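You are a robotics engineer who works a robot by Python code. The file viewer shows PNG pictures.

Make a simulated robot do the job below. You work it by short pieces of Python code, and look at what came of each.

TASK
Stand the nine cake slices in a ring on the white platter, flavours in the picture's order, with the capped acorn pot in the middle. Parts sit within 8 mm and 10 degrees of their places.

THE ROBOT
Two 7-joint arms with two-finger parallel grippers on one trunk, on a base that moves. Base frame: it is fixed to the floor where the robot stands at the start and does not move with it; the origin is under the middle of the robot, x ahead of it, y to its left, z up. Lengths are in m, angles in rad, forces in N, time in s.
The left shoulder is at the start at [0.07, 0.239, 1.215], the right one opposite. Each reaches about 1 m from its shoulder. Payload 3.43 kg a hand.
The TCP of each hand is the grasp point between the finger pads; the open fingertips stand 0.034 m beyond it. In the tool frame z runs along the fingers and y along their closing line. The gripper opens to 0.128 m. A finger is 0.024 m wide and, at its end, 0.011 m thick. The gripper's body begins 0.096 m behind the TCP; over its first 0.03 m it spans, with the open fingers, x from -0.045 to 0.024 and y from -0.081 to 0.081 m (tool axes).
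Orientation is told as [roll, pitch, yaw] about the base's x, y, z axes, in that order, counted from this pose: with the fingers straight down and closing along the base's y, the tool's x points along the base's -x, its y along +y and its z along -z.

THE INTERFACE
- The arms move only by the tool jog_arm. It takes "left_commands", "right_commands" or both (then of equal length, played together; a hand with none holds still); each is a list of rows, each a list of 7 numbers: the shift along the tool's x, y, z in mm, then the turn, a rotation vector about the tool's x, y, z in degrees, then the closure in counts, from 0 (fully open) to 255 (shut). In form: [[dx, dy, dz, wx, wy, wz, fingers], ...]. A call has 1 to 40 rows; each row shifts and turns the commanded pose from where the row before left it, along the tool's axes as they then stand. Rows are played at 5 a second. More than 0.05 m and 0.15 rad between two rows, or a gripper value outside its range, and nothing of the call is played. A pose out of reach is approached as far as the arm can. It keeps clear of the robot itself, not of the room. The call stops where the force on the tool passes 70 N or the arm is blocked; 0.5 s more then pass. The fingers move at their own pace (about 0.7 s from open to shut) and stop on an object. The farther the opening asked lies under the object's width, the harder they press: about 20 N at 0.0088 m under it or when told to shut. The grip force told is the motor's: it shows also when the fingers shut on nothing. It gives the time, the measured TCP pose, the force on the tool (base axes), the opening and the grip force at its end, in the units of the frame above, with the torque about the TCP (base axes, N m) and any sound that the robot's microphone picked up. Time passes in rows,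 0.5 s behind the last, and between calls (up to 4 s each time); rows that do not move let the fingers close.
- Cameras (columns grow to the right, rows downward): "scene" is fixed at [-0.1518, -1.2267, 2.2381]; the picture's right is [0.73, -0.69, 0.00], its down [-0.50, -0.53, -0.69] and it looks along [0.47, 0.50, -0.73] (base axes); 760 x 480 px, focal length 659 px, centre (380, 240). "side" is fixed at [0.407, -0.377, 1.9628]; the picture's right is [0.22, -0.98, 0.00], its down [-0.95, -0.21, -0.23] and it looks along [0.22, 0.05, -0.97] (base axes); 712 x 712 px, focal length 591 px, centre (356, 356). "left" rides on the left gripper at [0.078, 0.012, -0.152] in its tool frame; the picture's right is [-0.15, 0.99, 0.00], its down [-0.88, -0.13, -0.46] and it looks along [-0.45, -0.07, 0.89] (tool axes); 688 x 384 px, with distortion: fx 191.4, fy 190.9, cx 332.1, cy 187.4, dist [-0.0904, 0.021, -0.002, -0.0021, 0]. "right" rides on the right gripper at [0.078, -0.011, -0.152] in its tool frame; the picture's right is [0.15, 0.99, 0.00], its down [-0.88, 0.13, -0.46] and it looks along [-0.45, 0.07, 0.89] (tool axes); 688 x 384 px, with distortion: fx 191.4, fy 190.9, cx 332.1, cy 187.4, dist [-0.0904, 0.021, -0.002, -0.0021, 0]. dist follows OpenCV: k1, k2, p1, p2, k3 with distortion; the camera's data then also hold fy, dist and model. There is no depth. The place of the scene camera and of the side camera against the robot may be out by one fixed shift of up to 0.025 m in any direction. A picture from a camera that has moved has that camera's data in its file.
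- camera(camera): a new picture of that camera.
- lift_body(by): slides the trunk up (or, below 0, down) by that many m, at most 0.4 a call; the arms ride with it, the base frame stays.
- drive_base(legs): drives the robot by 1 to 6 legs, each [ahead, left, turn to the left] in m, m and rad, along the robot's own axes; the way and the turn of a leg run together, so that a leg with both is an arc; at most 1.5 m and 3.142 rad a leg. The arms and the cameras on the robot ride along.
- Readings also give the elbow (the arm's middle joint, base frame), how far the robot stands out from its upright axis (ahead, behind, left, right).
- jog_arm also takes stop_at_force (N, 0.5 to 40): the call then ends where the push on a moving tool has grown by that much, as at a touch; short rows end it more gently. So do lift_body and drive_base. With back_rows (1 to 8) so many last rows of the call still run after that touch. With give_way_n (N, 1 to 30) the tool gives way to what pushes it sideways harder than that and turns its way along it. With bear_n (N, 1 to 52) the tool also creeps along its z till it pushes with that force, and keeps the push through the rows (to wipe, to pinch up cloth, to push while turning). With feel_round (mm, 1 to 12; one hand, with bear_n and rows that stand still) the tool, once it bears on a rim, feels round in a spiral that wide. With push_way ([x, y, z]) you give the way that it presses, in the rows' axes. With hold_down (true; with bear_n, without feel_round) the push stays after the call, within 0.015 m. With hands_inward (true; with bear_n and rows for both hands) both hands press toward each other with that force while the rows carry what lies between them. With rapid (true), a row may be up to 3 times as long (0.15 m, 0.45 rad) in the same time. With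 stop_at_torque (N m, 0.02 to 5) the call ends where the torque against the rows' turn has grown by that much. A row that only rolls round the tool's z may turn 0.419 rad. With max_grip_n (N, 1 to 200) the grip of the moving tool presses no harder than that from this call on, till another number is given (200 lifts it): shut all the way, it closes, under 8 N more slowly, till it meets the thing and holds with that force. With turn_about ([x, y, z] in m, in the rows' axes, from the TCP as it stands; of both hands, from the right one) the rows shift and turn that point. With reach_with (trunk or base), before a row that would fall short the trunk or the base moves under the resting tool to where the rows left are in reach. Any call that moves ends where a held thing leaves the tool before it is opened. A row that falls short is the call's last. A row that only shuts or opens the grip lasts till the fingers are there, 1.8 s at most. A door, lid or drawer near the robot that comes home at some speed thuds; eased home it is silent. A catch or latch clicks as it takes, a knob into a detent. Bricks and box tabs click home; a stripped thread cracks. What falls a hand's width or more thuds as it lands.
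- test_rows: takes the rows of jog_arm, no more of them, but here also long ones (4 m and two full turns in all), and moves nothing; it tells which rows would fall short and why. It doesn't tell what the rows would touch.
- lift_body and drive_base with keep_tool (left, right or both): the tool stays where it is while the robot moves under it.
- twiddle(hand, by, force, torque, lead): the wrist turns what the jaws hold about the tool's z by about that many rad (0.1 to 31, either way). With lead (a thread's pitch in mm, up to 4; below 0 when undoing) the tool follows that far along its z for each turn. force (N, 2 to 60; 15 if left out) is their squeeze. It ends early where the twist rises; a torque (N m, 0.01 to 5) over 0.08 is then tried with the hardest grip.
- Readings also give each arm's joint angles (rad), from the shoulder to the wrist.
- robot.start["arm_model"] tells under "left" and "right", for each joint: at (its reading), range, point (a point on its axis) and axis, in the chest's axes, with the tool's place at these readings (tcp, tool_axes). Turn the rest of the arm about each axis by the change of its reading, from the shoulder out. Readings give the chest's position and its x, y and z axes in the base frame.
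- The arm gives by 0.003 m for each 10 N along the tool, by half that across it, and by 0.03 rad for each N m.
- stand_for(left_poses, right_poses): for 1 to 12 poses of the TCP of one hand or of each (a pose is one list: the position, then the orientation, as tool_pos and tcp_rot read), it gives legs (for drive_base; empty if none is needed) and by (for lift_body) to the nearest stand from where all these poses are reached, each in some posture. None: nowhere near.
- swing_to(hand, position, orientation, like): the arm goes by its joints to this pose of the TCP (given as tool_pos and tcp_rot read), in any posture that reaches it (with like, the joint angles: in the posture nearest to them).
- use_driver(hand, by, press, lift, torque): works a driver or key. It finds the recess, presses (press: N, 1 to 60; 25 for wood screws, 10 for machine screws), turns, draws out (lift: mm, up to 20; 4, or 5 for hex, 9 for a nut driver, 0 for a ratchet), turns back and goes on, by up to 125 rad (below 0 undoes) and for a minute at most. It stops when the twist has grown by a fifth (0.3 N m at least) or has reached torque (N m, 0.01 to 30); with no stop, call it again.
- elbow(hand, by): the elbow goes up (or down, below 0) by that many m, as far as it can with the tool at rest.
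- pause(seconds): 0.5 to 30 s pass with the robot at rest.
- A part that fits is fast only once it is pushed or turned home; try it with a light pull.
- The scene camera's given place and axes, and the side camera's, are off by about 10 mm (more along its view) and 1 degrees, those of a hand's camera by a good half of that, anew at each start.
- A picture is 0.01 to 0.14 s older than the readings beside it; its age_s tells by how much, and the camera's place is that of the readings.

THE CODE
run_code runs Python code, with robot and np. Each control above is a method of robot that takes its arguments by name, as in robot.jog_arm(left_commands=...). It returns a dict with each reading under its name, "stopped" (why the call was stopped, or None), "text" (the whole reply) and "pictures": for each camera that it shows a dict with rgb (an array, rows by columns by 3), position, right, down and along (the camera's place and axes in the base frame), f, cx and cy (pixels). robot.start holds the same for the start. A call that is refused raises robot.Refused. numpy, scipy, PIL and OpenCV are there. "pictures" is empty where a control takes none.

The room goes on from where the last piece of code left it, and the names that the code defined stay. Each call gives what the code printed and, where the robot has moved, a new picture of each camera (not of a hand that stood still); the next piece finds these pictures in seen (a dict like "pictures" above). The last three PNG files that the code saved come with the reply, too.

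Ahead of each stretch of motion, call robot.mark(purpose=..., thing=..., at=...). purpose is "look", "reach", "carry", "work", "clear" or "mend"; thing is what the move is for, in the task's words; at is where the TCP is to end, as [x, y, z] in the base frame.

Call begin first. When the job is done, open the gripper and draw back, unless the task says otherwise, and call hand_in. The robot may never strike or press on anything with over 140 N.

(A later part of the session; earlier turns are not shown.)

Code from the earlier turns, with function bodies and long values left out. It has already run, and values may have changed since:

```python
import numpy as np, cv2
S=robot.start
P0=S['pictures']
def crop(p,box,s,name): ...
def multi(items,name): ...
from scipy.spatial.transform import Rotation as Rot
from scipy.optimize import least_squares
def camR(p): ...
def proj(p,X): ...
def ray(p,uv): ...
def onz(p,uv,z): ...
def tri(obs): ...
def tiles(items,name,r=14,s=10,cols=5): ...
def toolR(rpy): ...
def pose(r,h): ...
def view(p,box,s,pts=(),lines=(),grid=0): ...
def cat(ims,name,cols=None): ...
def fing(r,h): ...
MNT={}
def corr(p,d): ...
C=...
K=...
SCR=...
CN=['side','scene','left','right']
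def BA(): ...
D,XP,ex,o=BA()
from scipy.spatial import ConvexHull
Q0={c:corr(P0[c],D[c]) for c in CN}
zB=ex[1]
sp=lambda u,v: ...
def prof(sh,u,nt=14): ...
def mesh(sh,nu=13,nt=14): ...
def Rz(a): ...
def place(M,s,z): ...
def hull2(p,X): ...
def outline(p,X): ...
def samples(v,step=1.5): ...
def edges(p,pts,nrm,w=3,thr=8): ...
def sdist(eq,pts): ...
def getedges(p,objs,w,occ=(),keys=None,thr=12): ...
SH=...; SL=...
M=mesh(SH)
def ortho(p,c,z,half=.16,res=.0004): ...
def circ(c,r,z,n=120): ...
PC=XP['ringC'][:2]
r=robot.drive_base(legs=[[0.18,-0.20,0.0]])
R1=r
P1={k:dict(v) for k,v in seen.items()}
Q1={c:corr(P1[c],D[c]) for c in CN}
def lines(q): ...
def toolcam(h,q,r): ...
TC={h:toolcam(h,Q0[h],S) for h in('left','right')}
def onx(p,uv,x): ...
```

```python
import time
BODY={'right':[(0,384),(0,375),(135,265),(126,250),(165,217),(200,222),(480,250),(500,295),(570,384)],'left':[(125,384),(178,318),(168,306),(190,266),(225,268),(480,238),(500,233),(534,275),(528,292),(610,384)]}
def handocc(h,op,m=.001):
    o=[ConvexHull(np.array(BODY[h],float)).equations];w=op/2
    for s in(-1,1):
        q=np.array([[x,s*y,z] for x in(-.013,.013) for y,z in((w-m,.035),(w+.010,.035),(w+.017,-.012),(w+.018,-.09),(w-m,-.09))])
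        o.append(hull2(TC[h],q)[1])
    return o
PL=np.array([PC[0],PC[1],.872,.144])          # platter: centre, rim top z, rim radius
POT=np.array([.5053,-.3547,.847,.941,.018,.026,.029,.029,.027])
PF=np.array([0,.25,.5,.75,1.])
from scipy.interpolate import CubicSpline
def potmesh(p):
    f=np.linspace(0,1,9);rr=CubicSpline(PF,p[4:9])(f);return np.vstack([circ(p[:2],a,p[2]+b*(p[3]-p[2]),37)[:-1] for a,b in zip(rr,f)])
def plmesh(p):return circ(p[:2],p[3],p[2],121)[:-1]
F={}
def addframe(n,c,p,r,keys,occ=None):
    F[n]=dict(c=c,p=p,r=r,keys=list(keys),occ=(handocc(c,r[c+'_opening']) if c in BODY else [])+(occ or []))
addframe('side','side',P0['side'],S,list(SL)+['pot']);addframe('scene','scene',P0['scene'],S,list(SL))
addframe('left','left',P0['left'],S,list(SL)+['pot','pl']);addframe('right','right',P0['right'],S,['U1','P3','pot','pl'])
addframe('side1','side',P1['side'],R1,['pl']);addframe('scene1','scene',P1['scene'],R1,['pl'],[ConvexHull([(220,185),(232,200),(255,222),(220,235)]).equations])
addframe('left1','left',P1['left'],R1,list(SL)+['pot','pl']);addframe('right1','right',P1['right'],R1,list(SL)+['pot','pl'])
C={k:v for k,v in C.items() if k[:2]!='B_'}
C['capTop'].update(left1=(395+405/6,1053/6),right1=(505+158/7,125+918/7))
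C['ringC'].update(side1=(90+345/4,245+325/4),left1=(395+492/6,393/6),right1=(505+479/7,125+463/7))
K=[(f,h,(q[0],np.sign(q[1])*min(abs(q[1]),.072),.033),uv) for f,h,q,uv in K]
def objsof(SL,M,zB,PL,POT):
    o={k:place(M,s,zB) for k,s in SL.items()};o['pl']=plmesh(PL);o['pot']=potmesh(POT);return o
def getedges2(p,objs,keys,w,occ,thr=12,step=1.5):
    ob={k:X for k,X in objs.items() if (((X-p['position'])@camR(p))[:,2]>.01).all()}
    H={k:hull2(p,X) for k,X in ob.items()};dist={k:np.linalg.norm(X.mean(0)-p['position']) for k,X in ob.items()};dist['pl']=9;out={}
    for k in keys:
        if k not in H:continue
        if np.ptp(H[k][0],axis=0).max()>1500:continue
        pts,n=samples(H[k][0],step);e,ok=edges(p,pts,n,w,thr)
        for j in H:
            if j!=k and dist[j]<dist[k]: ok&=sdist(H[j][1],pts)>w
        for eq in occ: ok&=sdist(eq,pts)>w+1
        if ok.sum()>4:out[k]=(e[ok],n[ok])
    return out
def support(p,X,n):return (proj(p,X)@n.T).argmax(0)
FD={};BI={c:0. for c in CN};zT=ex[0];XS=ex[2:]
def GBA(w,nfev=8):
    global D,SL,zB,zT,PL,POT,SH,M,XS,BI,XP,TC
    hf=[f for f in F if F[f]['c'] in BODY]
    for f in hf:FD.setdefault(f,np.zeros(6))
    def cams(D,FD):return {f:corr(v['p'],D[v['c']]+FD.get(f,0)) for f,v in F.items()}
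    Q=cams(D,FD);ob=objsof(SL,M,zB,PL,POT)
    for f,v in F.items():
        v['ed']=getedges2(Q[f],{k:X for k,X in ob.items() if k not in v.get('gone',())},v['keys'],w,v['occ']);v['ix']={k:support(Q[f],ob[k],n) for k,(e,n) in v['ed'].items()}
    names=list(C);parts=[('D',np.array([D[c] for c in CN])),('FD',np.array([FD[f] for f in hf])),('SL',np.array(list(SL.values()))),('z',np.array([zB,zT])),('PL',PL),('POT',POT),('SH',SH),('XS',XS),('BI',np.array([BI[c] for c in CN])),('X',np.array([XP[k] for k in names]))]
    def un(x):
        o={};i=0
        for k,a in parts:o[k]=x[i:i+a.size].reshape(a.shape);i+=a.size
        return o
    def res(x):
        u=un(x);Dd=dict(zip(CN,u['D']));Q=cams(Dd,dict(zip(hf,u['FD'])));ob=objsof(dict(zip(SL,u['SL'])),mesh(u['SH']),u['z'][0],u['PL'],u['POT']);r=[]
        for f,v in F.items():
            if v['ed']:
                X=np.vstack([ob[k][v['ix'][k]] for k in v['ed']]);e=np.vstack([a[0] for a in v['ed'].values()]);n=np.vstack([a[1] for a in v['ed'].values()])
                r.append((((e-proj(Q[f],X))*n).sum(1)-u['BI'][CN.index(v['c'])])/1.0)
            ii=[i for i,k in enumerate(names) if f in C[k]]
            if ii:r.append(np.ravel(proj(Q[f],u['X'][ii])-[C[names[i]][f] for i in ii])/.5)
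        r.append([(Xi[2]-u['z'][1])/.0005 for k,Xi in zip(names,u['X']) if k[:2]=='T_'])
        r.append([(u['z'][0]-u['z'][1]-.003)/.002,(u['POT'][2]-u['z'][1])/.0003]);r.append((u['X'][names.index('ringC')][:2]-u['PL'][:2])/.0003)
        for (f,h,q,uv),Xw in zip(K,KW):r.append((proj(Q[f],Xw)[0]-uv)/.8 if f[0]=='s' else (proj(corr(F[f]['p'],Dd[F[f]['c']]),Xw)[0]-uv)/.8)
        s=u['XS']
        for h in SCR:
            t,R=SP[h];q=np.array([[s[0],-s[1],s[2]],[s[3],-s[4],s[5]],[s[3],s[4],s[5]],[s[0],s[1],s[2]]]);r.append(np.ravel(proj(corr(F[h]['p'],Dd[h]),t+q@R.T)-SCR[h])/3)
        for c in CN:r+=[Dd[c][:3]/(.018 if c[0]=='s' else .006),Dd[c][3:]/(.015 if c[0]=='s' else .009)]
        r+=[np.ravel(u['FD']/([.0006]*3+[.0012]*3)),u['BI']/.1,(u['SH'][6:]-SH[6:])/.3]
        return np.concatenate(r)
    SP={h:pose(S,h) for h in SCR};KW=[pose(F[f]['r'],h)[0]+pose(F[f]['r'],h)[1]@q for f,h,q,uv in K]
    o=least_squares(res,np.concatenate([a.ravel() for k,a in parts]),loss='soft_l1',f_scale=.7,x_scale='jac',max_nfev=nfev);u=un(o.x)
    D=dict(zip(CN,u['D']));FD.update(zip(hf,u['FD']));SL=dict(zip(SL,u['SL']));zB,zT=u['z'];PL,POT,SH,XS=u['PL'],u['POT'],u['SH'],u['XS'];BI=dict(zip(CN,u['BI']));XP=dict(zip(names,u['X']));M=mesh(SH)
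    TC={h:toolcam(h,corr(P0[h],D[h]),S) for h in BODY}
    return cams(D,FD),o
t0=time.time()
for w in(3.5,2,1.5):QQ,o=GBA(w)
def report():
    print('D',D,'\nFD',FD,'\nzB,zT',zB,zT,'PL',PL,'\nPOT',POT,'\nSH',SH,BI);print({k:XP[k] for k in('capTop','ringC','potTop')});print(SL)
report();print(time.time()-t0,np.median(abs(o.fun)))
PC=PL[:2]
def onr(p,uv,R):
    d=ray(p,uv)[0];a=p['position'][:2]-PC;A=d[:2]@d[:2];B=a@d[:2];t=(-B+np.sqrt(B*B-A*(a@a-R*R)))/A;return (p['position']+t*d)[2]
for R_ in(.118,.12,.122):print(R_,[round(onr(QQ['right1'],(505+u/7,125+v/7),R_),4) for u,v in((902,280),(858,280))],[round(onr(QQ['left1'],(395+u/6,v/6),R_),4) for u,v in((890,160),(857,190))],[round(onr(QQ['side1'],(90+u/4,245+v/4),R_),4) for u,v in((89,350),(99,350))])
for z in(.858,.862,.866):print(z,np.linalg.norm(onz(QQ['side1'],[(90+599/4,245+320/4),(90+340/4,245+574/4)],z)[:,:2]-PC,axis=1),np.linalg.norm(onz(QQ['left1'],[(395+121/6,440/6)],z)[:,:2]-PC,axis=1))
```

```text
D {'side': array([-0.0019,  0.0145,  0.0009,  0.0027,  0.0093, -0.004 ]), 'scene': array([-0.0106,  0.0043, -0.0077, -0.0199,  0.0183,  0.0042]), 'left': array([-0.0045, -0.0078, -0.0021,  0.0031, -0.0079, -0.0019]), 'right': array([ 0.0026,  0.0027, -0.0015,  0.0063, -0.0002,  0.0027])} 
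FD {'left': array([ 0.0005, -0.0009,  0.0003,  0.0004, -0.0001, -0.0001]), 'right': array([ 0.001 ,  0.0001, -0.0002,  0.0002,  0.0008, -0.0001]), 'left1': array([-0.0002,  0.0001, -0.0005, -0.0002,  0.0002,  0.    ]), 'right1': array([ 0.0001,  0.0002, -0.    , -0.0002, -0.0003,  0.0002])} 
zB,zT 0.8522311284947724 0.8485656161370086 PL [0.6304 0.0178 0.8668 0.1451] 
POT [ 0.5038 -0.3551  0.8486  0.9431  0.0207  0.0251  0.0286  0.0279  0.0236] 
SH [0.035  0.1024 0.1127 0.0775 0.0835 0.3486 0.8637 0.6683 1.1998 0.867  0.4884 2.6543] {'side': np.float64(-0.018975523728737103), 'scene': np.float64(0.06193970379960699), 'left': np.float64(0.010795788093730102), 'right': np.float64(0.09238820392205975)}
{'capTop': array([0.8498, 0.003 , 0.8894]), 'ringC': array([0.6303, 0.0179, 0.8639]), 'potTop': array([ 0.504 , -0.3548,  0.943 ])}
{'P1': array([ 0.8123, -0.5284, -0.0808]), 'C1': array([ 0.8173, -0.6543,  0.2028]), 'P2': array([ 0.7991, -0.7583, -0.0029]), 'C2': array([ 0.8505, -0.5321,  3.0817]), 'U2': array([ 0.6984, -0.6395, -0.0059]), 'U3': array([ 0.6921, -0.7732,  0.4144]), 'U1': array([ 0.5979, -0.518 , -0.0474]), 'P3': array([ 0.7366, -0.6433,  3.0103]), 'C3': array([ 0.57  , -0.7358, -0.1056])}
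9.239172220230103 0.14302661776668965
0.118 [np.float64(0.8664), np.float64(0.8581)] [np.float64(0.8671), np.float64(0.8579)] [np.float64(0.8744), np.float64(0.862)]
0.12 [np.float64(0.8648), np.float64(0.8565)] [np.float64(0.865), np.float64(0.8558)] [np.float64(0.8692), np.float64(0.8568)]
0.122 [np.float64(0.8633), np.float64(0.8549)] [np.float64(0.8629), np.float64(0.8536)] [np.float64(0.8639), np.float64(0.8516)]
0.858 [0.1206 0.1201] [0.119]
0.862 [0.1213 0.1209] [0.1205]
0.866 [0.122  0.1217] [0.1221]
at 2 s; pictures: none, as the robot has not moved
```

```python
from scipy.spatial.transform import Slerp
from scipy.ndimage import gaussian_filter1d
rad=np.radians
cnt=lambda w:float(np.clip(255*(1-w/.128),0,255))
# state: [x,y,z,roll,pitch,yaw(unwrapped)]
CMD={h:np.r_[R1[h+'_tool_pos'],R1[h+'_tcp_rot']] for h in BODY};GR={'left':0.,'right':0.}
def torows(c0,path,g):
    rows=[];a=c0;g=np.broadcast_to(g,len(path))
    for b,gi in zip(path,g):
        Ra,Rb=toolR(a[3:]),toolR(b[3:]);rows.append([float(v) for v in np.r_[Ra.T@(b[:3]-a[:3])*1000,np.degrees(Rot.from_matrix(Ra.T@Rb).as_rotvec()),gi]]);a=b
    return rows
def mkpath(c0,wps,n=None,wmax=.135,sm=.6):
    # wps: (pose6, metres per row); corners are rounded and the ends eased
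    T=[0];Pp=[c0]
    for p,v in wps:
        d=p-Pp[-1];T.append(T[-1]+max(np.linalg.norm(d[:3])/v,np.linalg.norm(d[3:])/wmax,1e-3));Pp.append(p)
    T=np.array(T);Pp=np.array(Pp);pad=1.5*sm;tt=np.arange(-3,T[-1]+3,.02)
    f=gaussian_filter1d(np.c_[[np.interp(tt,T,Pp[:,i]) for i in range(6)]].T,sm/.02,axis=0,mode='nearest')
    n=n or int(np.ceil(T[-1]+2*pad));ts=np.linspace(-pad,T[-1]+pad,n+1)[1:]
    o=np.c_[[np.interp(ts,tt,f[:,i]) for i in range(6)]].T;o[-1]=Pp[-1];return o
def P6(x,y,z,yaw):return np.array([x,y,z,0,0,yaw],float)
def up(p,dz):return p+[0,0,dz,0,0,0]
def meas(r,h):
    m=np.r_[r[h+'_tool_pos'],r[h+'_tcp_rot']];m[5]+=2*np.pi*np.round((CMD[h][5]-m[5])/2/np.pi);return m
def say(r,h='right'):
    m=meas(r,h);print('t',r['time_s'],'stop',r['stopped'],h,m,'| meas-cmd',np.round((m-CMD[h])*1000,1),'F',r[h+'_wrist_force'],'open',r[h+'_opening'],'grip',r[h+'_gripper_force'],'q',r[h+'_joint angles'],'chest',r['chest position'])
    ex_=[l for l in r['text'].split('\n') if not l.startswith(('time_s','left_','right_','trunk','robot x','stands','chest'))]
    if ex_:print(ex_)
def go(h,wps,g=None,hold=0,**kw):
    global last
    path=mkpath(CMD[h],wps) if wps else np.zeros((0,6))
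    if hold:path=np.vstack([path]+[path[-1] if len(path) else CMD[h]]*hold)
    if g is not None:GR[h]=g
    r=robot.jog_arm(**{h+'_commands':torows(CMD[h],path,GR[h])},**kw);CMD[h]=path[-1].copy();last=r;say(r,h);return r
RG=.0728;ZG=.015+.034
SEQ=[('U3',147,0),('P3',187,1),('C2',227,1),('U1',-93,0),('P1',-53,0),('C3',-13,0),('U2',27,0),('P2',67,0),('C1',107,0)]
def gpose(s,z,flip):return P6(s[0]+RG*np.cos(s[2]),s[1]+RG*np.sin(s[2]),z+ZG,s[2]-np.pi/2-flip*np.pi)
zP=.856
def slot(phi,dr=.003):a=rad(phi);return np.array([PL[0]+dr*np.cos(a),PL[1]+dr*np.sin(a),a])
for k,phi,fl in SEQ:
    a=gpose(SL[k],zB,fl);b=gpose(slot(phi),zP,fl)
    path=[up(a,.09),a,up(a,.11),up((a+b)/2,.11),up(b,.11),b]
    print(k,np.degrees([a[5],b[5]]),robot.test_rows(right_commands=torows(CMD['right'],path,72))['text'])
PARK=P6(.56,.40,1.12,0)
print(robot.test_rows(left_commands=torows(CMD['left'],[PARK],0))['text'])
```

```text
U3 [-66.2556  57.    ] right hand would fall short: row 5, 6 (row 5: joint 1, 2 at its end (1 is at the shoulder); short by 0.404 m and 1.065 rad; another posture of the arm reaches the last pose; with reach_with the robot looks for a place from which the rows are in reach)
P3 [-97.5201 -83.    ] right hand would fall short: row 4, 5, 6 (row 4: joint 1, 2 at its end (1 is at the shoulder); short by 0.018 m and 0.0 rad; another posture of the arm reaches the last pose; with reach_with the robot looks for a place from which the rows are in reach)
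C2 [-93.4301 -43.    ] right hand would fall short: row 4, 5, 6 (row 4: the arm would meet the other arm; short by 0.125 m and 0.209 rad; another posture of the arm reaches the last pose; with reach_with the robot looks for a place from which the rows are in reach)
U1 [ -92.716 -183.   ] right hand would fall short: row 4, 5, 6 (row 4: joint 1, 2 at its end (1 is at the shoulder); short by 0.044 m and 0.157 rad; another posture of the arm reaches the last pose; with reach_with the robot looks for a place from which the rows are in reach)
P1 [ -94.6289 -143.    ] right hand would fall short: row 2, 3, 4, 5, 6 (row 2: joint 1, 2 at its end (1 is at the shoulder); short by 0.057 m and 0.0 rad; another posture of the arm reaches the last pose; with reach_with the robot looks for a place from which the rows are in reach)
C3 [ -96.0518 -103.    ] right hand would fall short: row 5, 6 (row 5: the arm would meet the other arm; short by 0.37 m and 0.052 rad; the last pose is in reach with the trunk moved by 0.05 m; with reach_with the robot looks for a place from which the rows are in reach)
U2 [-90.3388 -63.    ] right hand would fall short: row 4, 5, 6 (row 4: the arm would meet the other arm; short by 0.106 m and 0.07 rad; another posture of the arm reaches the last pose; with reach_with the robot looks for a place from which the rows are in reach)
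P2 [-90.1673 -23.    ] right hand would fall short: row 2, 4, 5, 6 (row 2: joint 1, 2 at its end (1 is at the shoulder); short by 0.009 m and 0.0 rad; another posture of the arm reaches the last pose; with reach_with the robot looks for a place from which the rows are in reach)
C1 [-78.3796  17.    ] right hand would fall short: row 2, 4, 5, 6 (row 2: joint 1, 2 at its end (1 is at the shoulder); short by 0.017 m and 0.0 rad; another posture of the arm reaches the last pose; with reach_with the robot looks for a place from which the rows are in reach)
every row is in reach
at 2 s; pictures: scene, side
```

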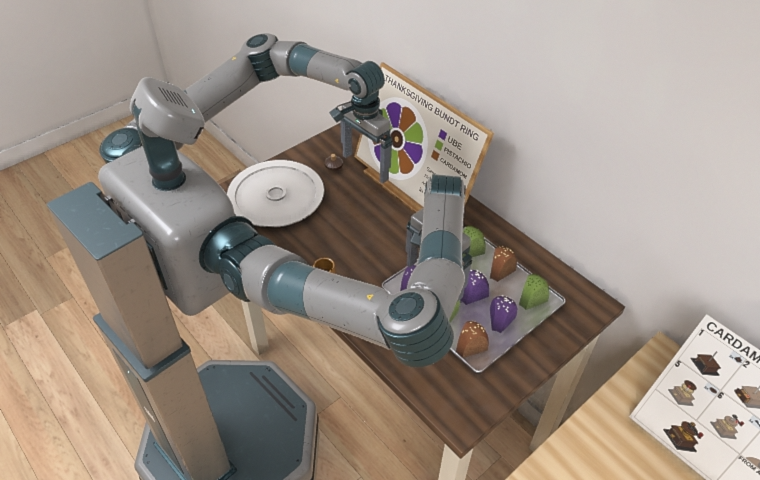

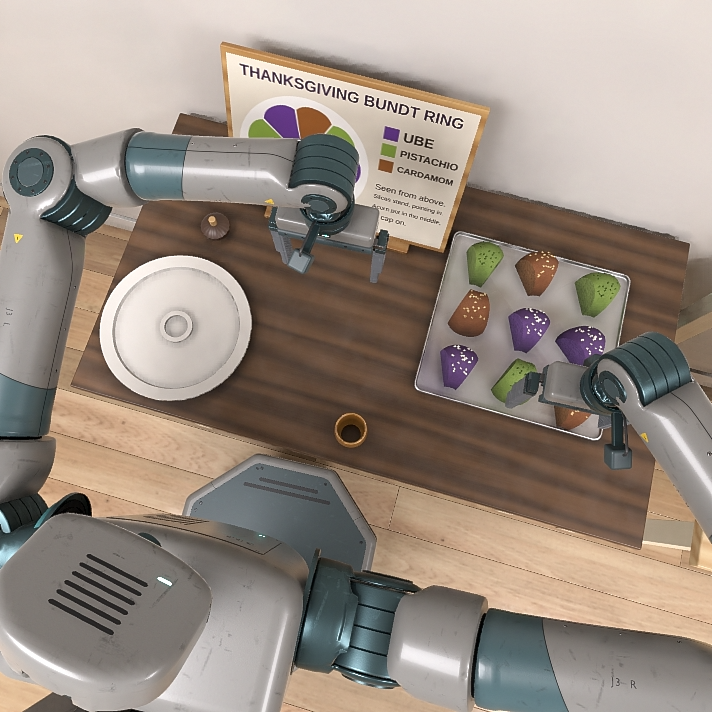

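```python
AM=S['arm_model']
def FK(h,q,r):
    m=AM[h];R=np.eye(3);t=np.zeros(3);pts=[]
    for i in range(7):
        p=np.array(m['point'][i]);a=np.array(m['axis'][i]);a=a/np.linalg.norm(a);pts.append(R@p+t)
        Ri=Rot.from_rotvec(a*(q[i]-m['at'][i])).as_matrix();t=t+R@(p-Ri@p);R=R@Ri
    Cc=np.array(r['chest axes']).T;c=np.array(r['chest position'])
    return c+Cc@(R@m['tcp']+t),Cc@R@np.array(m['tool_axes']).T,c+np.array(pts)@Cc.T
def IK(h,p,q0,r,ez=None):
    lo,hi=np.array(AM[h]['range']).T
    def f(q):
        t,R,pts=FK(h,q,r);return np.r_[t-p[:3],.3*Rot.from_matrix(R.T@toolR(p[3:])).as_rotvec(),1e-3*(q-q0),0 if ez is None else .1*(pts[3,2]-ez)]
    o=least_squares(f,np.clip(q0,lo+.01,hi-.01),bounds=(lo,hi));return o.x,np.linalg.norm(o.fun[:6])
print(FK('right',R1['right_joint angles'],R1)[:2])
a=up(gpose(SL['U3'],zB,0),.145)
qg,e=IK('right',a,np.array([1.7,1.1,-1.4,1.3,-1.4,1.7,-1.9]),R1,1.28);print(qg,e)
q0=np.array(R1['right_joint angles'])
for s in np.linspace(0,1,7):t,R,pts=FK('right',q0+s*(qg-q0),R1);print(t,R[:,2],pts[3])
for k,phi,fl in SEQ:
    for p in(gpose(SL[k],zB,fl),gpose(slot(phi),zP,fl)):
        q,e=IK('right',p,qg,R1,1.25);print(k,np.round(q,2),round(e,4))
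```

```text
(array([ 0.5786, -0.6497,  1.1168]), array([[-1.    , -0.0015,  0.0004],
       [-0.0015,  1.    ,  0.0007],
       [-0.0004,  0.0007, -1.    ]]))
[ 1.9832  1.1809 -1.9636  1.5527 -1.4186  1.5647 -1.6445] 5.016044511015868e-06
[ 0.5786 -0.6497  1.1168] [ 0.0004  0.0007 -1.    ] [ 0.2983 -0.8384  1.3715]
[ 0.5812 -0.7052  1.0948] [ 0.0433  0.1038 -0.9937] [ 0.2583 -0.8582  1.3176]
[ 0.5962 -0.7308  1.0561] [ 0.063   0.2077 -0.9762] [ 0.2561 -0.8685  1.2585]
[ 0.6287 -0.7305  1.0185] [ 0.0524  0.2752 -0.96  ] [ 0.2877 -0.8692  1.2143]
[ 0.6731 -0.7192  0.9981] [ 0.0213  0.2727 -0.9619] [ 0.3398 -0.8612  1.2002]
[ 0.7199 -0.7176  1.0047] [-0.0036  0.18   -0.9837] [ 0.3939 -0.8462  1.223 ]
[ 0.7588 -0.7439  1.0462] [-0.  0. -1.] [ 0.4307 -0.826   1.2793]
U3 [ 1.84  1.15 -2.17  1.55 -1.45  1.22 -1.64] 0.0
U3 [ 1.69 -0.38 -1.87  1.55 -1.45  1.23 -2.25] 0.0
P3 [ 1.89  1.23 -2.2   2.04 -1.62  1.23 -0.65] 0.0
P3 [ 1.68 -0.27 -1.86  1.74 -1.52  1.24  0.29] 0.0
C2 [ 1.74  0.87 -2.03  1.77 -1.53  1.23 -0.64] 0.0
C2 [ 1.68 -0.15 -1.87  1.82 -1.54  1.24 -0.43] 0.0
U1 [ 1.78  1.02 -2.07  2.13 -1.66  1.24 -0.42] 0.0
U1 [ 1.68 -0.08 -1.88  1.76 -1.52  1.24  1.87] 0.0
P1 [ 1.72  0.67 -2.07  1.33 -1.35  1.21 -0.9 ] 0.0
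P1 [ 1.68 -0.11 -1.9   1.58 -1.46  1.23  1.01] 0.0
C3 [ 2.19  1.39 -2.5   1.91 -1.58  1.23 -0.99] 0.0
C3 [ 1.68 -0.22 -1.93  1.37 -1.37  1.22  0.19] 0.0
U2 [ 1.78  1.03 -2.09  1.68 -1.5   1.22 -0.96] 0.0
U2 [ 1.69 -0.36 -1.96  1.2  -1.29  1.22 -0.55] 0.0
P2 [ 1.75  0.84 -2.25  1.02 -1.16  1.19 -1.52] 0.0
P2 [ 1.58 -0.4  -1.81  1.2  -1.47  1.35 -1.15] 0.0021
C1 [ 1.73  0.76 -2.13  1.19 -1.28  1.2  -1.43] 0.0
C1 [ 1.56 -0.4  -1.77  1.34 -1.53  1.37 -1.7 ] 0.0027
at 2 s; pictures: none, as the robot has not moved
```

```python
PARK=P6(.60,.36,1.10,0)
robot.mark(purpose="clear",thing="white platter",at=PARK[:3].tolist())
R2=go('left',[(PARK,.045)])
ps=[gpose(slot(phi),zP,fl).tolist() for k,phi,fl in SEQ if phi in(147,107,67,27,187)]+[up(gpose(slot(phi),zP,0),.11).tolist() for phi in(107,67)]+[gpose(SL[k],zB,0).tolist() for k in('C3','P2','U1')]
print(robot.stand_for(right_poses=ps)['text'])
print(R2['pictures'].keys())
```

```text
t 7.0 stop None left [ 0.5956  0.3622  1.1016  0.     -0.001  -0.001 ] | meas-cmd [-4.4  2.2  1.6  0.  -1.  -1. ] F [0.3, -0.1, 0.2] open 0.1281 grip 0.0 q [1.653, 1.548, -1.299, 1.957, -1.431, 1.894, -2.71] chest [0.1831, -0.2011, 1.214]
["left joints allow a turn about the tool's z of: [0.175, -5.585]"]
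legs: [[0.075, 0.0, 0.0], [0.0, 0.0, 0.262]]
by: 0.0
dict_keys([])
at 7 s; pictures: scene, left, side
```

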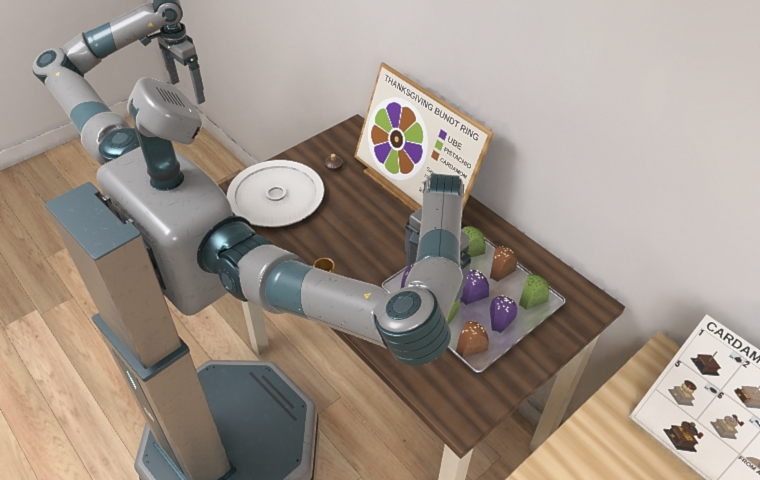

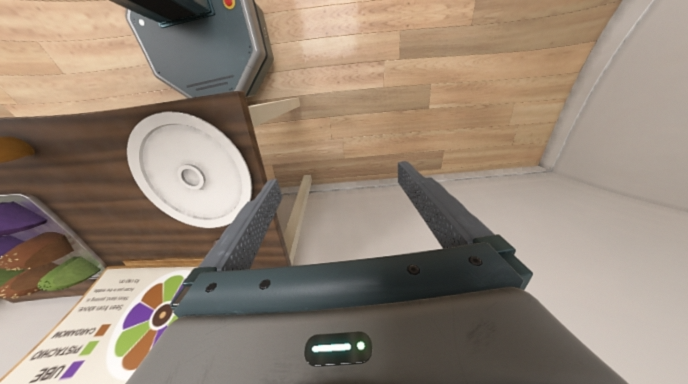

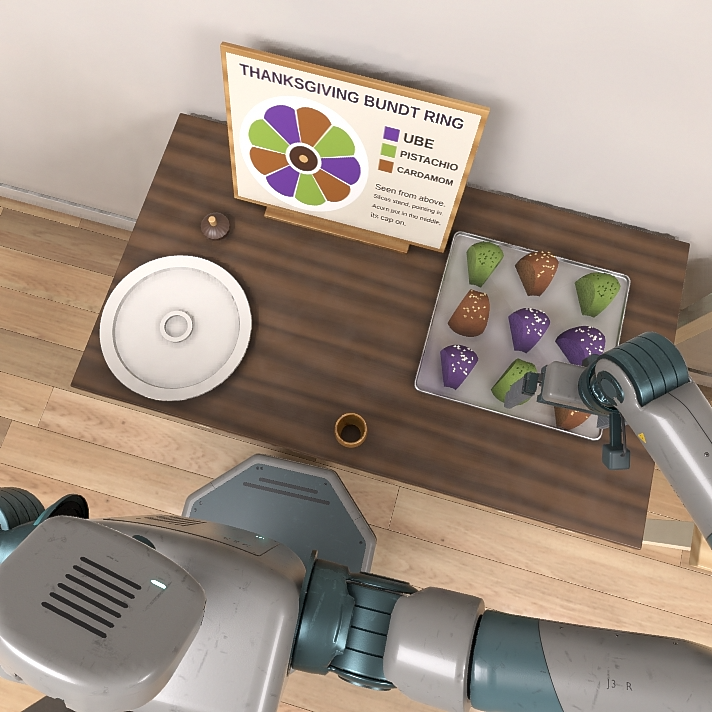

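```python
P2_={k:dict(v) for k,v in seen.items()};addframe('left2','left',P2_['left'],R2,['pl'])
for th in(.15,.22):
    rr={'chest position':R2['chest position'],'chest axes':Rz(th).T}
    print(th)
    for k,phi,fl in SEQ:
        print(k,*[(np.round(q,2),round(e,4)) for q,e in[IK('right',p,qg,rr,1.33) for p in(gpose(SL[k],zB,fl),gpose(slot(phi),zP,fl))]])
    for p in(P6(.504,-.355,.96,-1.2),P6(.63,.018,.96,-.5),P6(.85,.003,.91,-.5)):print('L',IK('left',p,np.array(S['left_joint angles']),rr,1.33))
```

```text
0.15
U3 (array([ 2.19,  1.34, -2.57,  1.62, -1.45,  1.18, -1.64]), np.float64(0.0005)) (array([ 1.9 , -0.31, -2.09,  1.67, -1.25,  0.95, -2.2 ]), np.float64(0.0))
P3 (array([ 2.27,  1.46, -2.57,  2.11, -1.66,  1.28, -0.66]), np.float64(0.0012)) (array([ 1.89, -0.21, -2.07,  1.85, -1.38,  0.96,  0.37]), np.float64(0.0))
C2 (array([ 2.09,  0.94, -2.57,  1.88, -1.41,  0.96, -0.63]), np.float64(0.0)) (array([ 1.88, -0.09, -2.09,  1.94, -1.44,  0.96, -0.34]), np.float64(0.0))
U1 (array([ 2.15,  1.13, -2.57,  2.22, -1.65,  1.07, -0.38]), np.float64(0.0002)) (array([ 1.88, -0.01, -2.12,  1.88, -1.4 ,  0.96,  1.95]), np.float64(0.0))
P1 (array([ 1.98,  0.76, -2.57,  1.46, -1.11,  0.95, -0.94]), np.float64(0.0001)) (array([ 1.88, -0.03, -2.17,  1.72, -1.29,  0.95,  1.07]), np.float64(0.0))
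C3 (array([-0.04,  1.88, -0.52,  1.96, -1.46,  0.96, -1.04]), np.float64(0.0)) (array([ 1.89, -0.15, -2.22,  1.52, -1.12,  0.93,  0.21]), np.float64(0.0))
U2 (array([ 2.14,  1.18, -2.57,  1.78, -1.44,  1.08, -0.96]), np.float64(0.0002)) (array([ 1.91, -0.29, -2.27,  1.37, -0.97,  0.92, -0.56]), np.float64(0.0))
P2 (array([ 1.95,  1.02, -2.57,  1.15, -1.06,  1.09, -1.52]), np.float64(0.0003)) (array([ 1.92, -0.37, -2.25,  1.35, -0.95,  0.92, -1.2 ]), np.float64(0.0))
C1 (array([ 1.97,  0.89, -2.57,  1.32, -1.09,  1.02, -1.46]), np.float64(0.0002)) (array([ 1.91, -0.37, -2.16,  1.47, -1.08,  0.93, -1.71]), np.float64(0.0))
L (array([ 1.8838, -0.3324, -1.821 ,  1.9201, -1.3904,  1.1453, -2.3166]), np.float64(5.4511743700362975e-06))
L (array([ 1.9264,  0.5871, -2.0844,  2.1808, -1.4906,  1.1551, -2.2919]), np.float64(7.082870343342173e-06))
L (array([ 1.8959,  0.1657, -2.4255,  1.3381, -0.9585,  0.9443, -2.9699]), np.float64(2.358610512371074e-05))
0.22
U3 (array([ 2.3 ,  1.5 , -2.57,  1.65, -1.55,  1.3 , -1.64]), np.float64(0.0012)) (array([ 1.89, -0.24, -2.1 ,  1.72, -1.29,  0.95, -2.13]), np.float64(0.0))
P3 (array([-0.23,  1.88, -0.29,  2.14, -1.58,  0.97, -0.66]), np.float64(0.0)) (array([ 1.88, -0.14, -2.08,  1.9 , -1.42,  0.96,  0.43]), np.float64(0.0))
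C2 (array([ 2.13,  1.08, -2.57,  1.92, -1.48,  1.03, -0.61]), np.float64(0.0001)) (array([ 1.88, -0.02, -2.1 ,  1.99, -1.47,  0.97, -0.28]), np.float64(0.0))
U1 (array([ 2.19,  1.29, -2.57,  2.26, -1.69,  1.17, -0.39]), np.float64(0.0006)) (array([ 1.88,  0.06, -2.14,  1.94, -1.44,  0.96,  2.02]), np.float64(0.0))
P1 (array([ 2.02,  0.88, -2.57,  1.52, -1.19,  0.98, -0.89]), np.float64(0.0001)) (array([ 1.88,  0.05, -2.17,  1.78, -1.33,  0.95,  1.13]), np.float64(0.0))
C3 (array([ 0.31,  1.89, -0.87,  1.98, -1.48,  0.96, -1.05]), np.float64(0.0)) (array([ 1.89, -0.06, -2.22,  1.58, -1.18,  0.94,  0.28]), np.float64(0.0))
U2 (array([ 2.2 ,  1.33, -2.57,  1.81, -1.51,  1.17, -0.94]), np.float64(0.0005)) (array([ 1.9 , -0.19, -2.25,  1.44, -1.05,  0.93, -0.48]), np.float64(0.0))
P2 (array([ 2.01,  1.15, -2.57,  1.2 , -1.15,  1.12, -1.49]), np.float64(0.0002)) (array([ 1.9 , -0.28, -2.23,  1.42, -1.03,  0.93, -1.12]), np.float64(0.0))
C1 (array([ 2.02,  1.02, -2.57,  1.38, -1.18,  1.05, -1.42]), np.float64(0.0002)) (array([ 1.9 , -0.29, -2.16,  1.53, -1.14,  0.94, -1.63]), np.float64(0.0))
L (array([ 1.8915, -0.3894, -1.8102,  1.8795, -1.3739,  1.1438, -2.3725]), np.float64(5.822898854817482e-06))
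L (array([ 1.9084,  0.5035, -2.0574,  2.1245, -1.4695,  1.1531, -2.3353]), np.float64(6.79575320809693e-06))
L (array([ 1.8563,  0.0888, -2.3677,  1.2532, -0.966 ,  0.9944, -3.002 ]), np.float64(0.0004005886861707833))
at 7 s; pictures: none, as the robot has not moved
```

```python
robot.mark(purpose="reach",thing="cake slices",at=[0.632,-0.583,1.115])
R3=r=robot.drive_base(legs=[[0.025,0.045,0.06]]);print(r['text'])
CMD={h:np.r_[r[h+'_tool_pos'],r[h+'_tcp_rot']] for h in BODY}
q0=np.array(r['right_joint angles'])
for dz in(.12,.15):
  a=up(gpose(SL['U3'],zB,0),dz)
  for ez in(1.2,1.24,1.28,1.32):
    q,e=IK('right',a,qg,r,ez);lo=[];tz=[]
    for s in np.linspace(0,1,21):
        t,R,pts=FK('right',q0+s*(q-q0),r);lo.append(min((t+R@[x,y,.034])[2] for x in(-.012,.012) for y in(-.075,.075)));tz.append(t[2])
    print(dz,ez,np.round(q,2),round(e,4),min(lo),min(tz)-a[2])
```

```text
time_s: 8.8
left_tool_pos: [0.5836, 0.4306, 1.1023]
left_tcp_rot: [0.0, -0.002, 0.058]
left_wrist_force: [-0.7, -0.7, 0.4]
left_torque: [0.04, 0.03, -0.04]
left_opening: 0.1281
left_gripper_force: 0.0
left_joint angles: [1.653, 1.548, -1.299, 1.957, -1.433, 1.894, -2.712]
left_elbow: [0.2736, 0.5157, 1.226]
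right_tool_pos: [0.6313, -0.5803, 1.1155]
right_tcp_rot: [0.002, 0.002, 0.06]
right_wrist_force: [0.4, 0.1, -0.4]
right_torque: [0.05, 0.0, 0.02]
right_opening: 0.128
right_gripper_force: 0.1
right_joint angles: [-0.101, 1.937, 0.264, 2.197, -1.187, 1.477, -2.466]
right_elbow: [0.3577, -0.7844, 1.3729]
trunk travel left (down, up): [-0.694, 0.246]
robot x, y, heading: [0.2054, -0.156, 0.06]
stands out: [0.467, 0.299, 0.735, 0.723]
chest position: [0.2058, -0.1561, 1.2141]
chest axes: [[0.9982, 0.0599, -0.0017], [-0.0599, 0.9982, 0.0005], [0.0017, -0.0003, 1.0]]
0.12 1.2 [ 1.35  1.36 -1.19  1.56 -1.62  1.74 -1.74] 0.0 0.9811906141218771 -0.0028138556787105085
0.12 1.24 [ 1.85  1.37 -1.8   1.56 -1.51  1.61 -1.74] 0.0 0.962743365837192 -0.016787326618449727
0.12 1.28 [ 2.25  1.32 -2.32  1.56 -1.41  1.49 -1.75] 0.0 0.9388543755033623 -0.03642466259162347
0.12 1.32 [ 2.41  1.27 -2.57  1.56 -1.34  1.4  -1.77] 0.0001 0.9230814280858173 -0.04923486863702187
0.15 1.2 [ 1.34  1.34 -1.08  1.55 -1.63  1.83 -1.74] 0.0 1.0062964226273086 -0.006533839656019058
0.15 1.24 [ 1.81  1.36 -1.67  1.55 -1.52  1.7  -1.74] 0.0 0.9864185533619213 -0.022301680282662995
0.15 1.28 [ 2.23  1.33 -2.21  1.55 -1.42  1.58 -1.75] 0.0 0.9611119606420644 -0.0432094532559999
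0.15 1.32 [ 2.47  1.25 -2.57  1.55 -1.32  1.46 -1.78] 0.0 0.9387164114860688 -0.062434942314950725
at 9 s; pictures: scene, right, left, side
```

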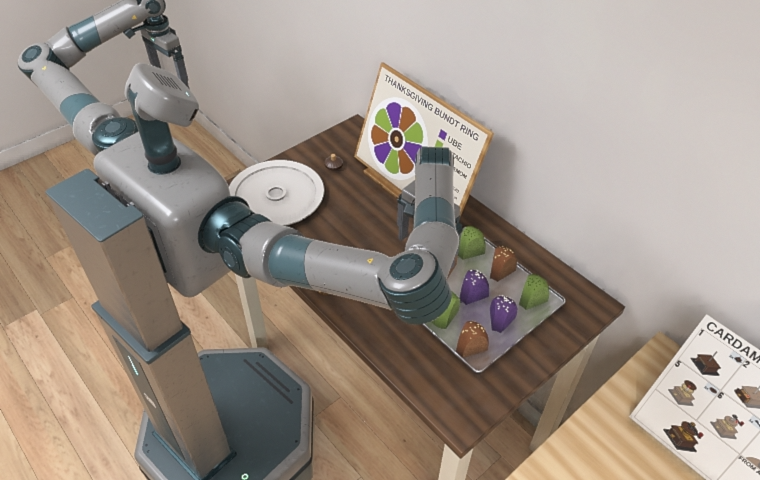

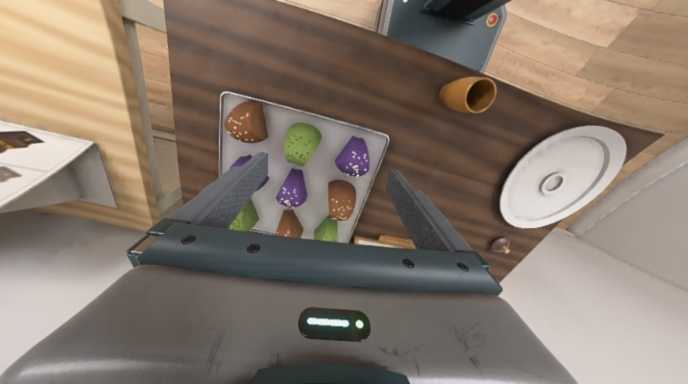

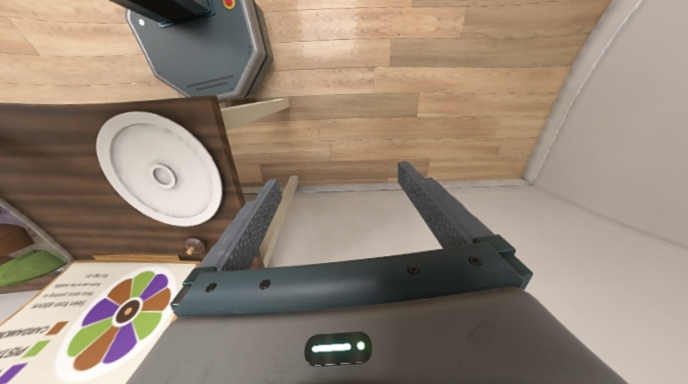

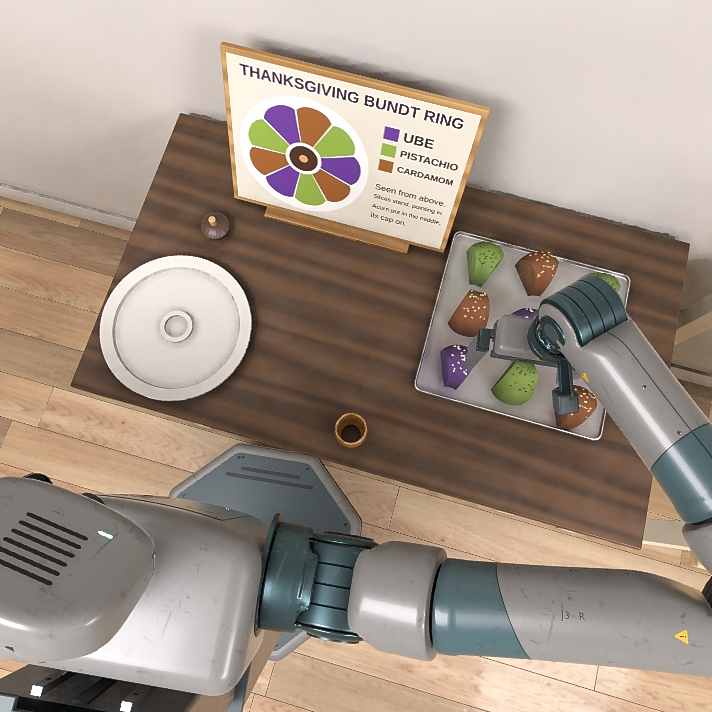

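```python
P3_={k:dict(v) for k,v in seen.items()};addframe('left3','left',P3_['left'],R3,['pl']);addframe('right3','right',P3_['right'],R3,list(SL)+['pl','pot'])
a=up(gpose(SL['U3'],zB,0),.125)
q,e=IK('right',a,qg,R3,1.225)
robot.mark(purpose="reach",thing="ube cake slice",at=gpose(SL['U3'],zB,0)[:3].tolist())
R4=r=robot.swing_to(hand='right',position=a[:3].tolist(),orientation=a[3:].tolist(),like=q.tolist());CMD['right']=a;say(r)
for k,phi,fl in SEQ:
    a=gpose(SL[k],zB,fl);b=gpose(slot(phi),zP,fl)
    path=[up(a,.09),a,up(a,.11),up((a+b)/2,.11),up(b,.11),b]
    print(k,np.degrees([a[5],b[5]]),robot.test_rows(right_commands=torows(CMD['right'],path,72))['text'])
```

```text
t 14.5 stop None right [ 0.7592 -0.7449  1.0266  0.002   0.002  -1.156 ] | meas-cmd [ 0.4 -1.   0.4  2.   2.   0.4] F [0.6, -0.2, 0.5] open 0.128 grip 0.0 q [1.578, 1.382, -1.445, 1.581, -1.567, 1.698, -1.726] chest [0.2065, -0.1561, 1.2137]
U3 [-66.2556  57.    ] every row is in reach
P3 [-97.5201 -83.    ] every row is in reach
C2 [-93.4301 -43.    ] every row is in reach
U1 [ -92.716 -183.   ] every row is in reach
P1 [ -94.6289 -143.    ] every row is in reach
C3 [ -96.0518 -103.    ] every row is in reach
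U2 [-90.3388 -63.    ] every row is in reach
P2 [-90.1673 -23.    ] every row is in reach
C1 [-78.3796  17.    ] every row is in reach
at 14 s; pictures: scene, right, side
```

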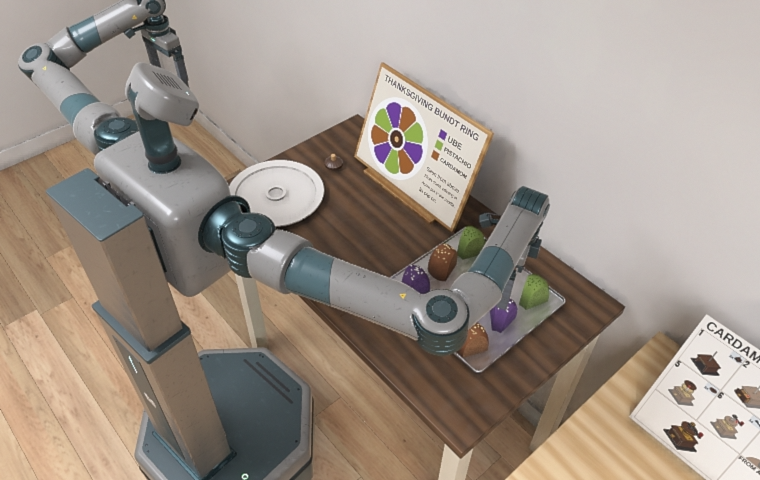

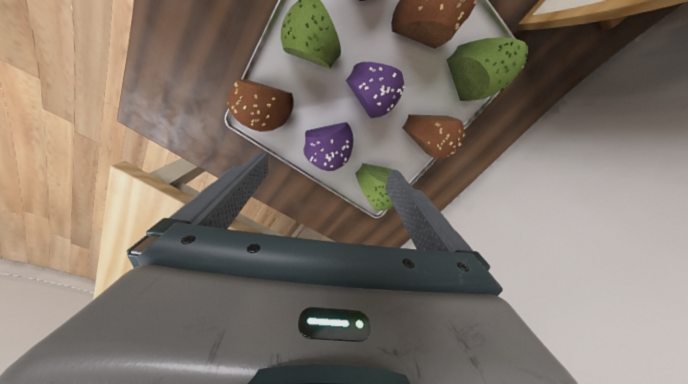

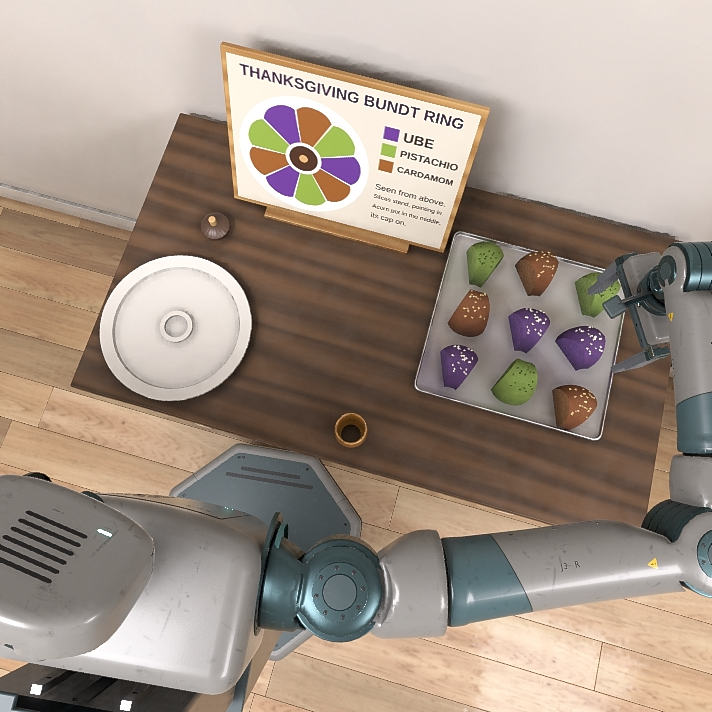

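```python
P4_={k:dict(v) for k,v in seen.items()};addframe('right4','right',P4_['right'],R4,list(SL))
old={k:v.copy() for k,v in SL.items()}
for w in(3,1.5,1.5):QQ,o=GBA(w)
report();print({k:np.round((SL[k]-old[k])*1000,1) for k in SL})
def ov(q,ob,box,s,extra=()):return view(q,box,s,lines=[outline(q,X) for X in ob.values() if (((X-q['position'])@camR(q))[:,2]>.02).all()]+list(extra))
ov(QQ['right4'],objsof(SL,M,zB,PL,POT),(200,0,540,240),4,[proj(QQ['right4'],l) for l in fing(R4,'right')]).save('a.png')
q=corr(P4_['side'],D['side']);view(q,(570,250,700,390),7,lines=[proj(q,l) for l in fing(R4,'right')]).save('b.png')
```

```text
D {'side': array([-0.0004,  0.0154, -0.0006,  0.0033,  0.0081, -0.0016]), 'scene': array([-0.0125,  0.0071, -0.0089, -0.0184,  0.0194,  0.0057]), 'left': array([-0.0049, -0.0075, -0.0028,  0.0039, -0.0069,  0.0011]), 'right': array([ 0.0033,  0.0022, -0.0023,  0.0051, -0.0015,  0.0052])} 
FD {'left': array([ 0.0013, -0.0005,  0.    , -0.    , -0.0013, -0.0007]), 'right': array([ 0.0009, -0.0001, -0.0002,  0.0008,  0.0009, -0.0006]), 'left1': array([-0.0002,  0.0002, -0.0003, -0.001 , -0.0012, -0.0003]), 'right1': array([-0.0005, -0.0002, -0.0001,  0.001 , -0.0002, -0.    ]), 'left2': array([-0.    , -0.    ,  0.0002,  0.0005,  0.0023,  0.0004]), 'left3': array([-0.0002,  0.    , -0.0001,  0.0004,  0.0008,  0.0006]), 'right3': array([ 0.0007,  0.0008, -0.0006, -0.0011,  0.0004,  0.0016]), 'right4': array([ 0.0007, -0.0002,  0.0009, -0.0003, -0.0002, -0.    ])} 
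zB,zT 0.8521242710244898 0.8485913484129876 PL [0.6312 0.0186 0.8667 0.1454] 
POT [ 0.5033 -0.3548  0.8486  0.9436  0.0208  0.025   0.0286  0.0283  0.0235] 
SH [0.0358 0.1031 0.1134 0.0775 0.0847 0.3457 0.9438 0.6227 1.1258 0.913  0.4766 2.5853] {'side': np.float64(-0.0021073065016329216), 'scene': np.float64(0.04535452478562909), 'left': np.float64(0.04010135586406638), 'right': np.float64(0.07266223806098365)}
{'capTop': array([0.851 , 0.0031, 0.8894]), 'ringC': array([0.6311, 0.0186, 0.8637]), 'potTop': array([ 0.5036, -0.3547,  0.9433])}
{'P1': array([ 0.8113, -0.5286, -0.0885]), 'C1': array([ 0.8159, -0.6546,  0.1916]), 'P2': array([ 0.7973, -0.7591, -0.0021]), 'C2': array([ 0.8507, -0.5328,  3.0834]), 'U2': array([ 0.697 , -0.6402, -0.0075]), 'U3': array([ 0.6908, -0.7751,  0.4302]), 'U1': array([ 0.5967, -0.5182, -0.0495]), 'P3': array([ 0.7363, -0.6439,  3.0093]), 'C3': array([ 0.5683, -0.736 , -0.107 ])}
{'P1': array([-1. , -0.2, -7.7]), 'C1': array([ -1.4,  -0.2, -11.3]), 'P2': array([-1.8, -0.8,  0.8]), 'C2': array([ 0.2, -0.7,  1.7]), 'U2': array([-1.3, -0.7, -1.6]), 'U3': array([-1.3, -1.8, 15.8]), 'U1': array([-1.2, -0.2, -2.1]), 'P3': array([-0.3, -0.6, -1. ]), 'C3': array([-1.7, -0.2, -1.3])}
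at 14 s; pictures: a.png, b.png
```

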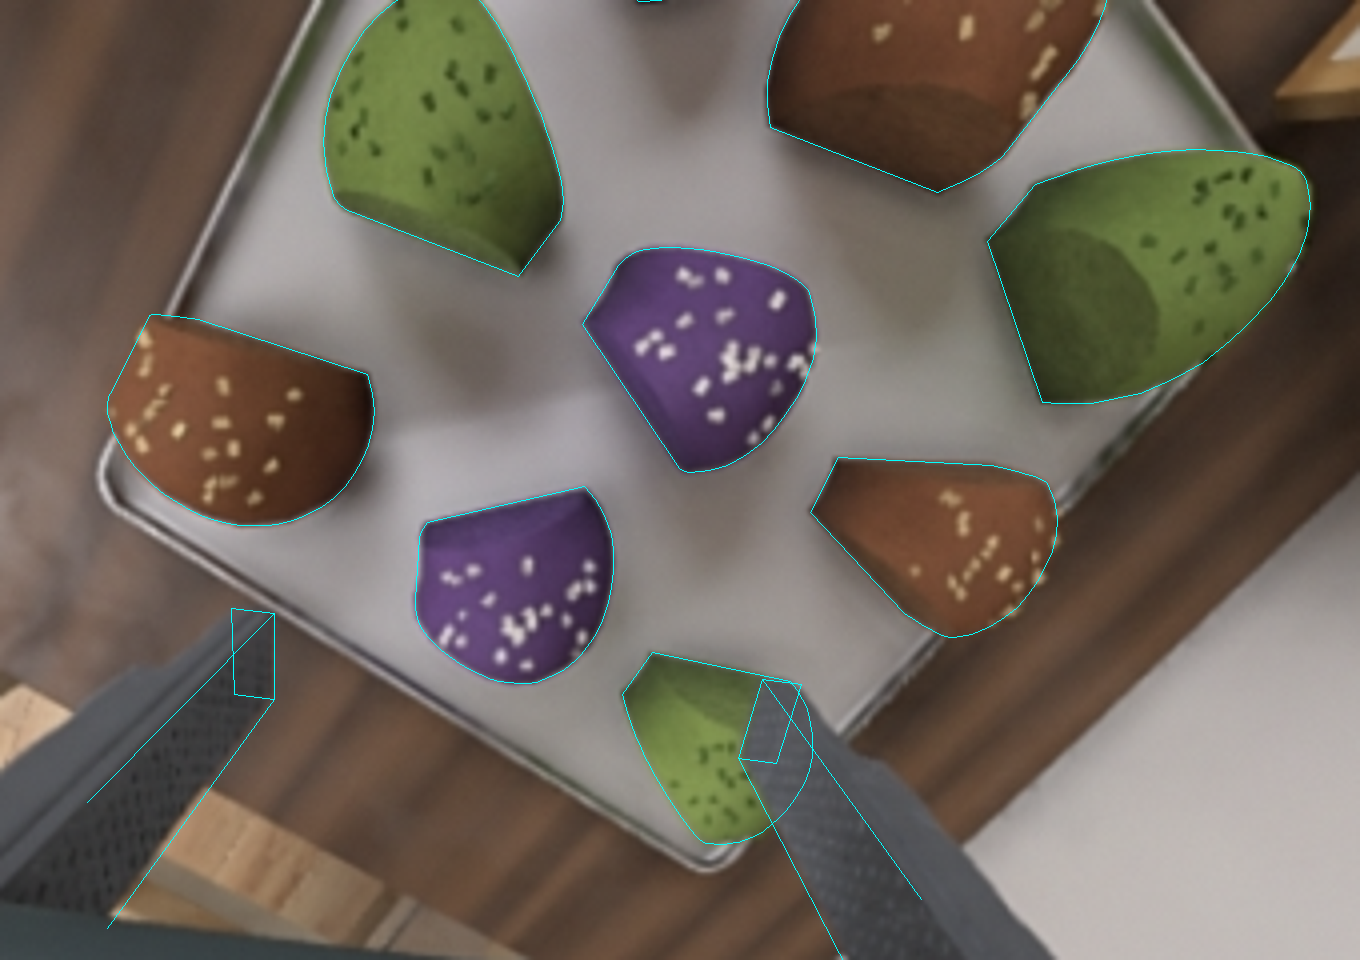

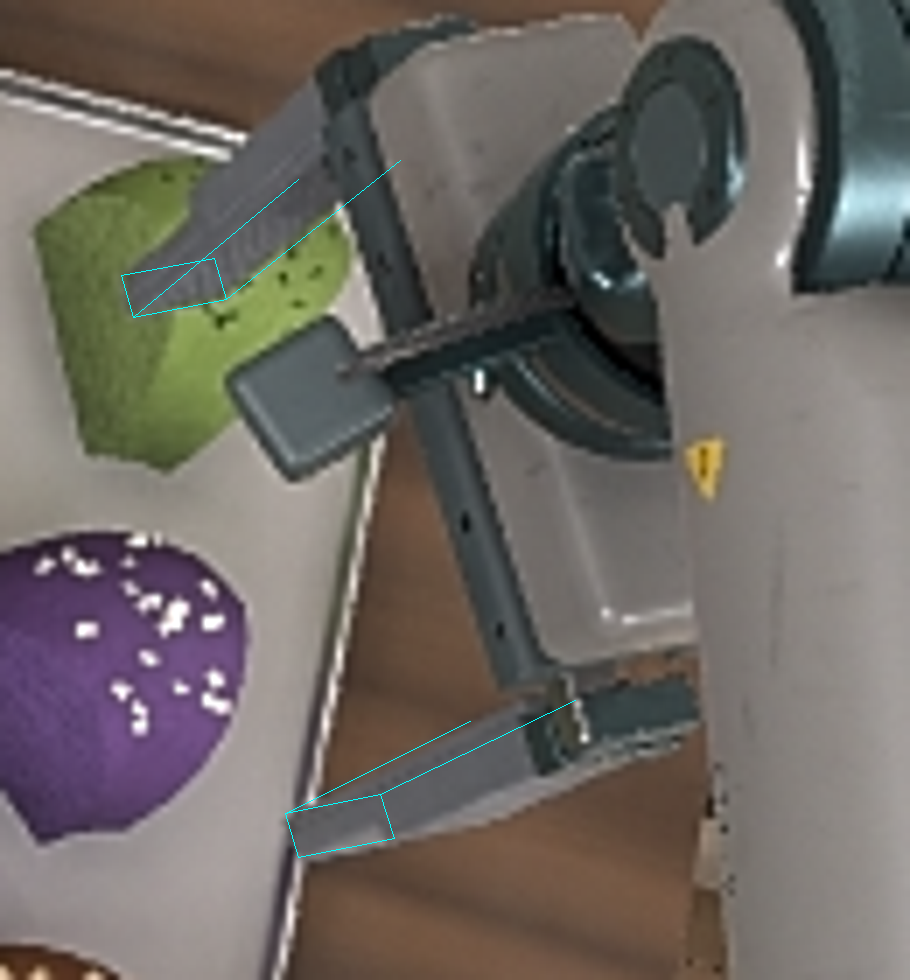

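```python
RG=.0735;OPN=cnt(.094)
a=gpose(SL['U3'],zB,0)
robot.mark(purpose="reach",thing="ube cake slice",at=a[:3].tolist())
R5=go('right',[(up(a,.075),.015),(up(a,.02),.02),(a,.012)],OPN)
```

```text
t 16.8 stop None right [ 0.7577 -0.744   0.9013 -0.002   0.002  -1.138 ] | meas-cmd [ 0.1  0.4  0.2 -2.   2.   2.6] F [-0.8, -0.2, -0.4] open 0.0941 grip 0.0 q [1.356, 1.375, -1.515, 1.571, -1.609, 1.417, -1.747] chest [0.2065, -0.1562, 1.2137]
["right joints allow a turn about the tool's z of: [4.712, -1.222]"]
at 17 s; pictures: scene, right, side
```

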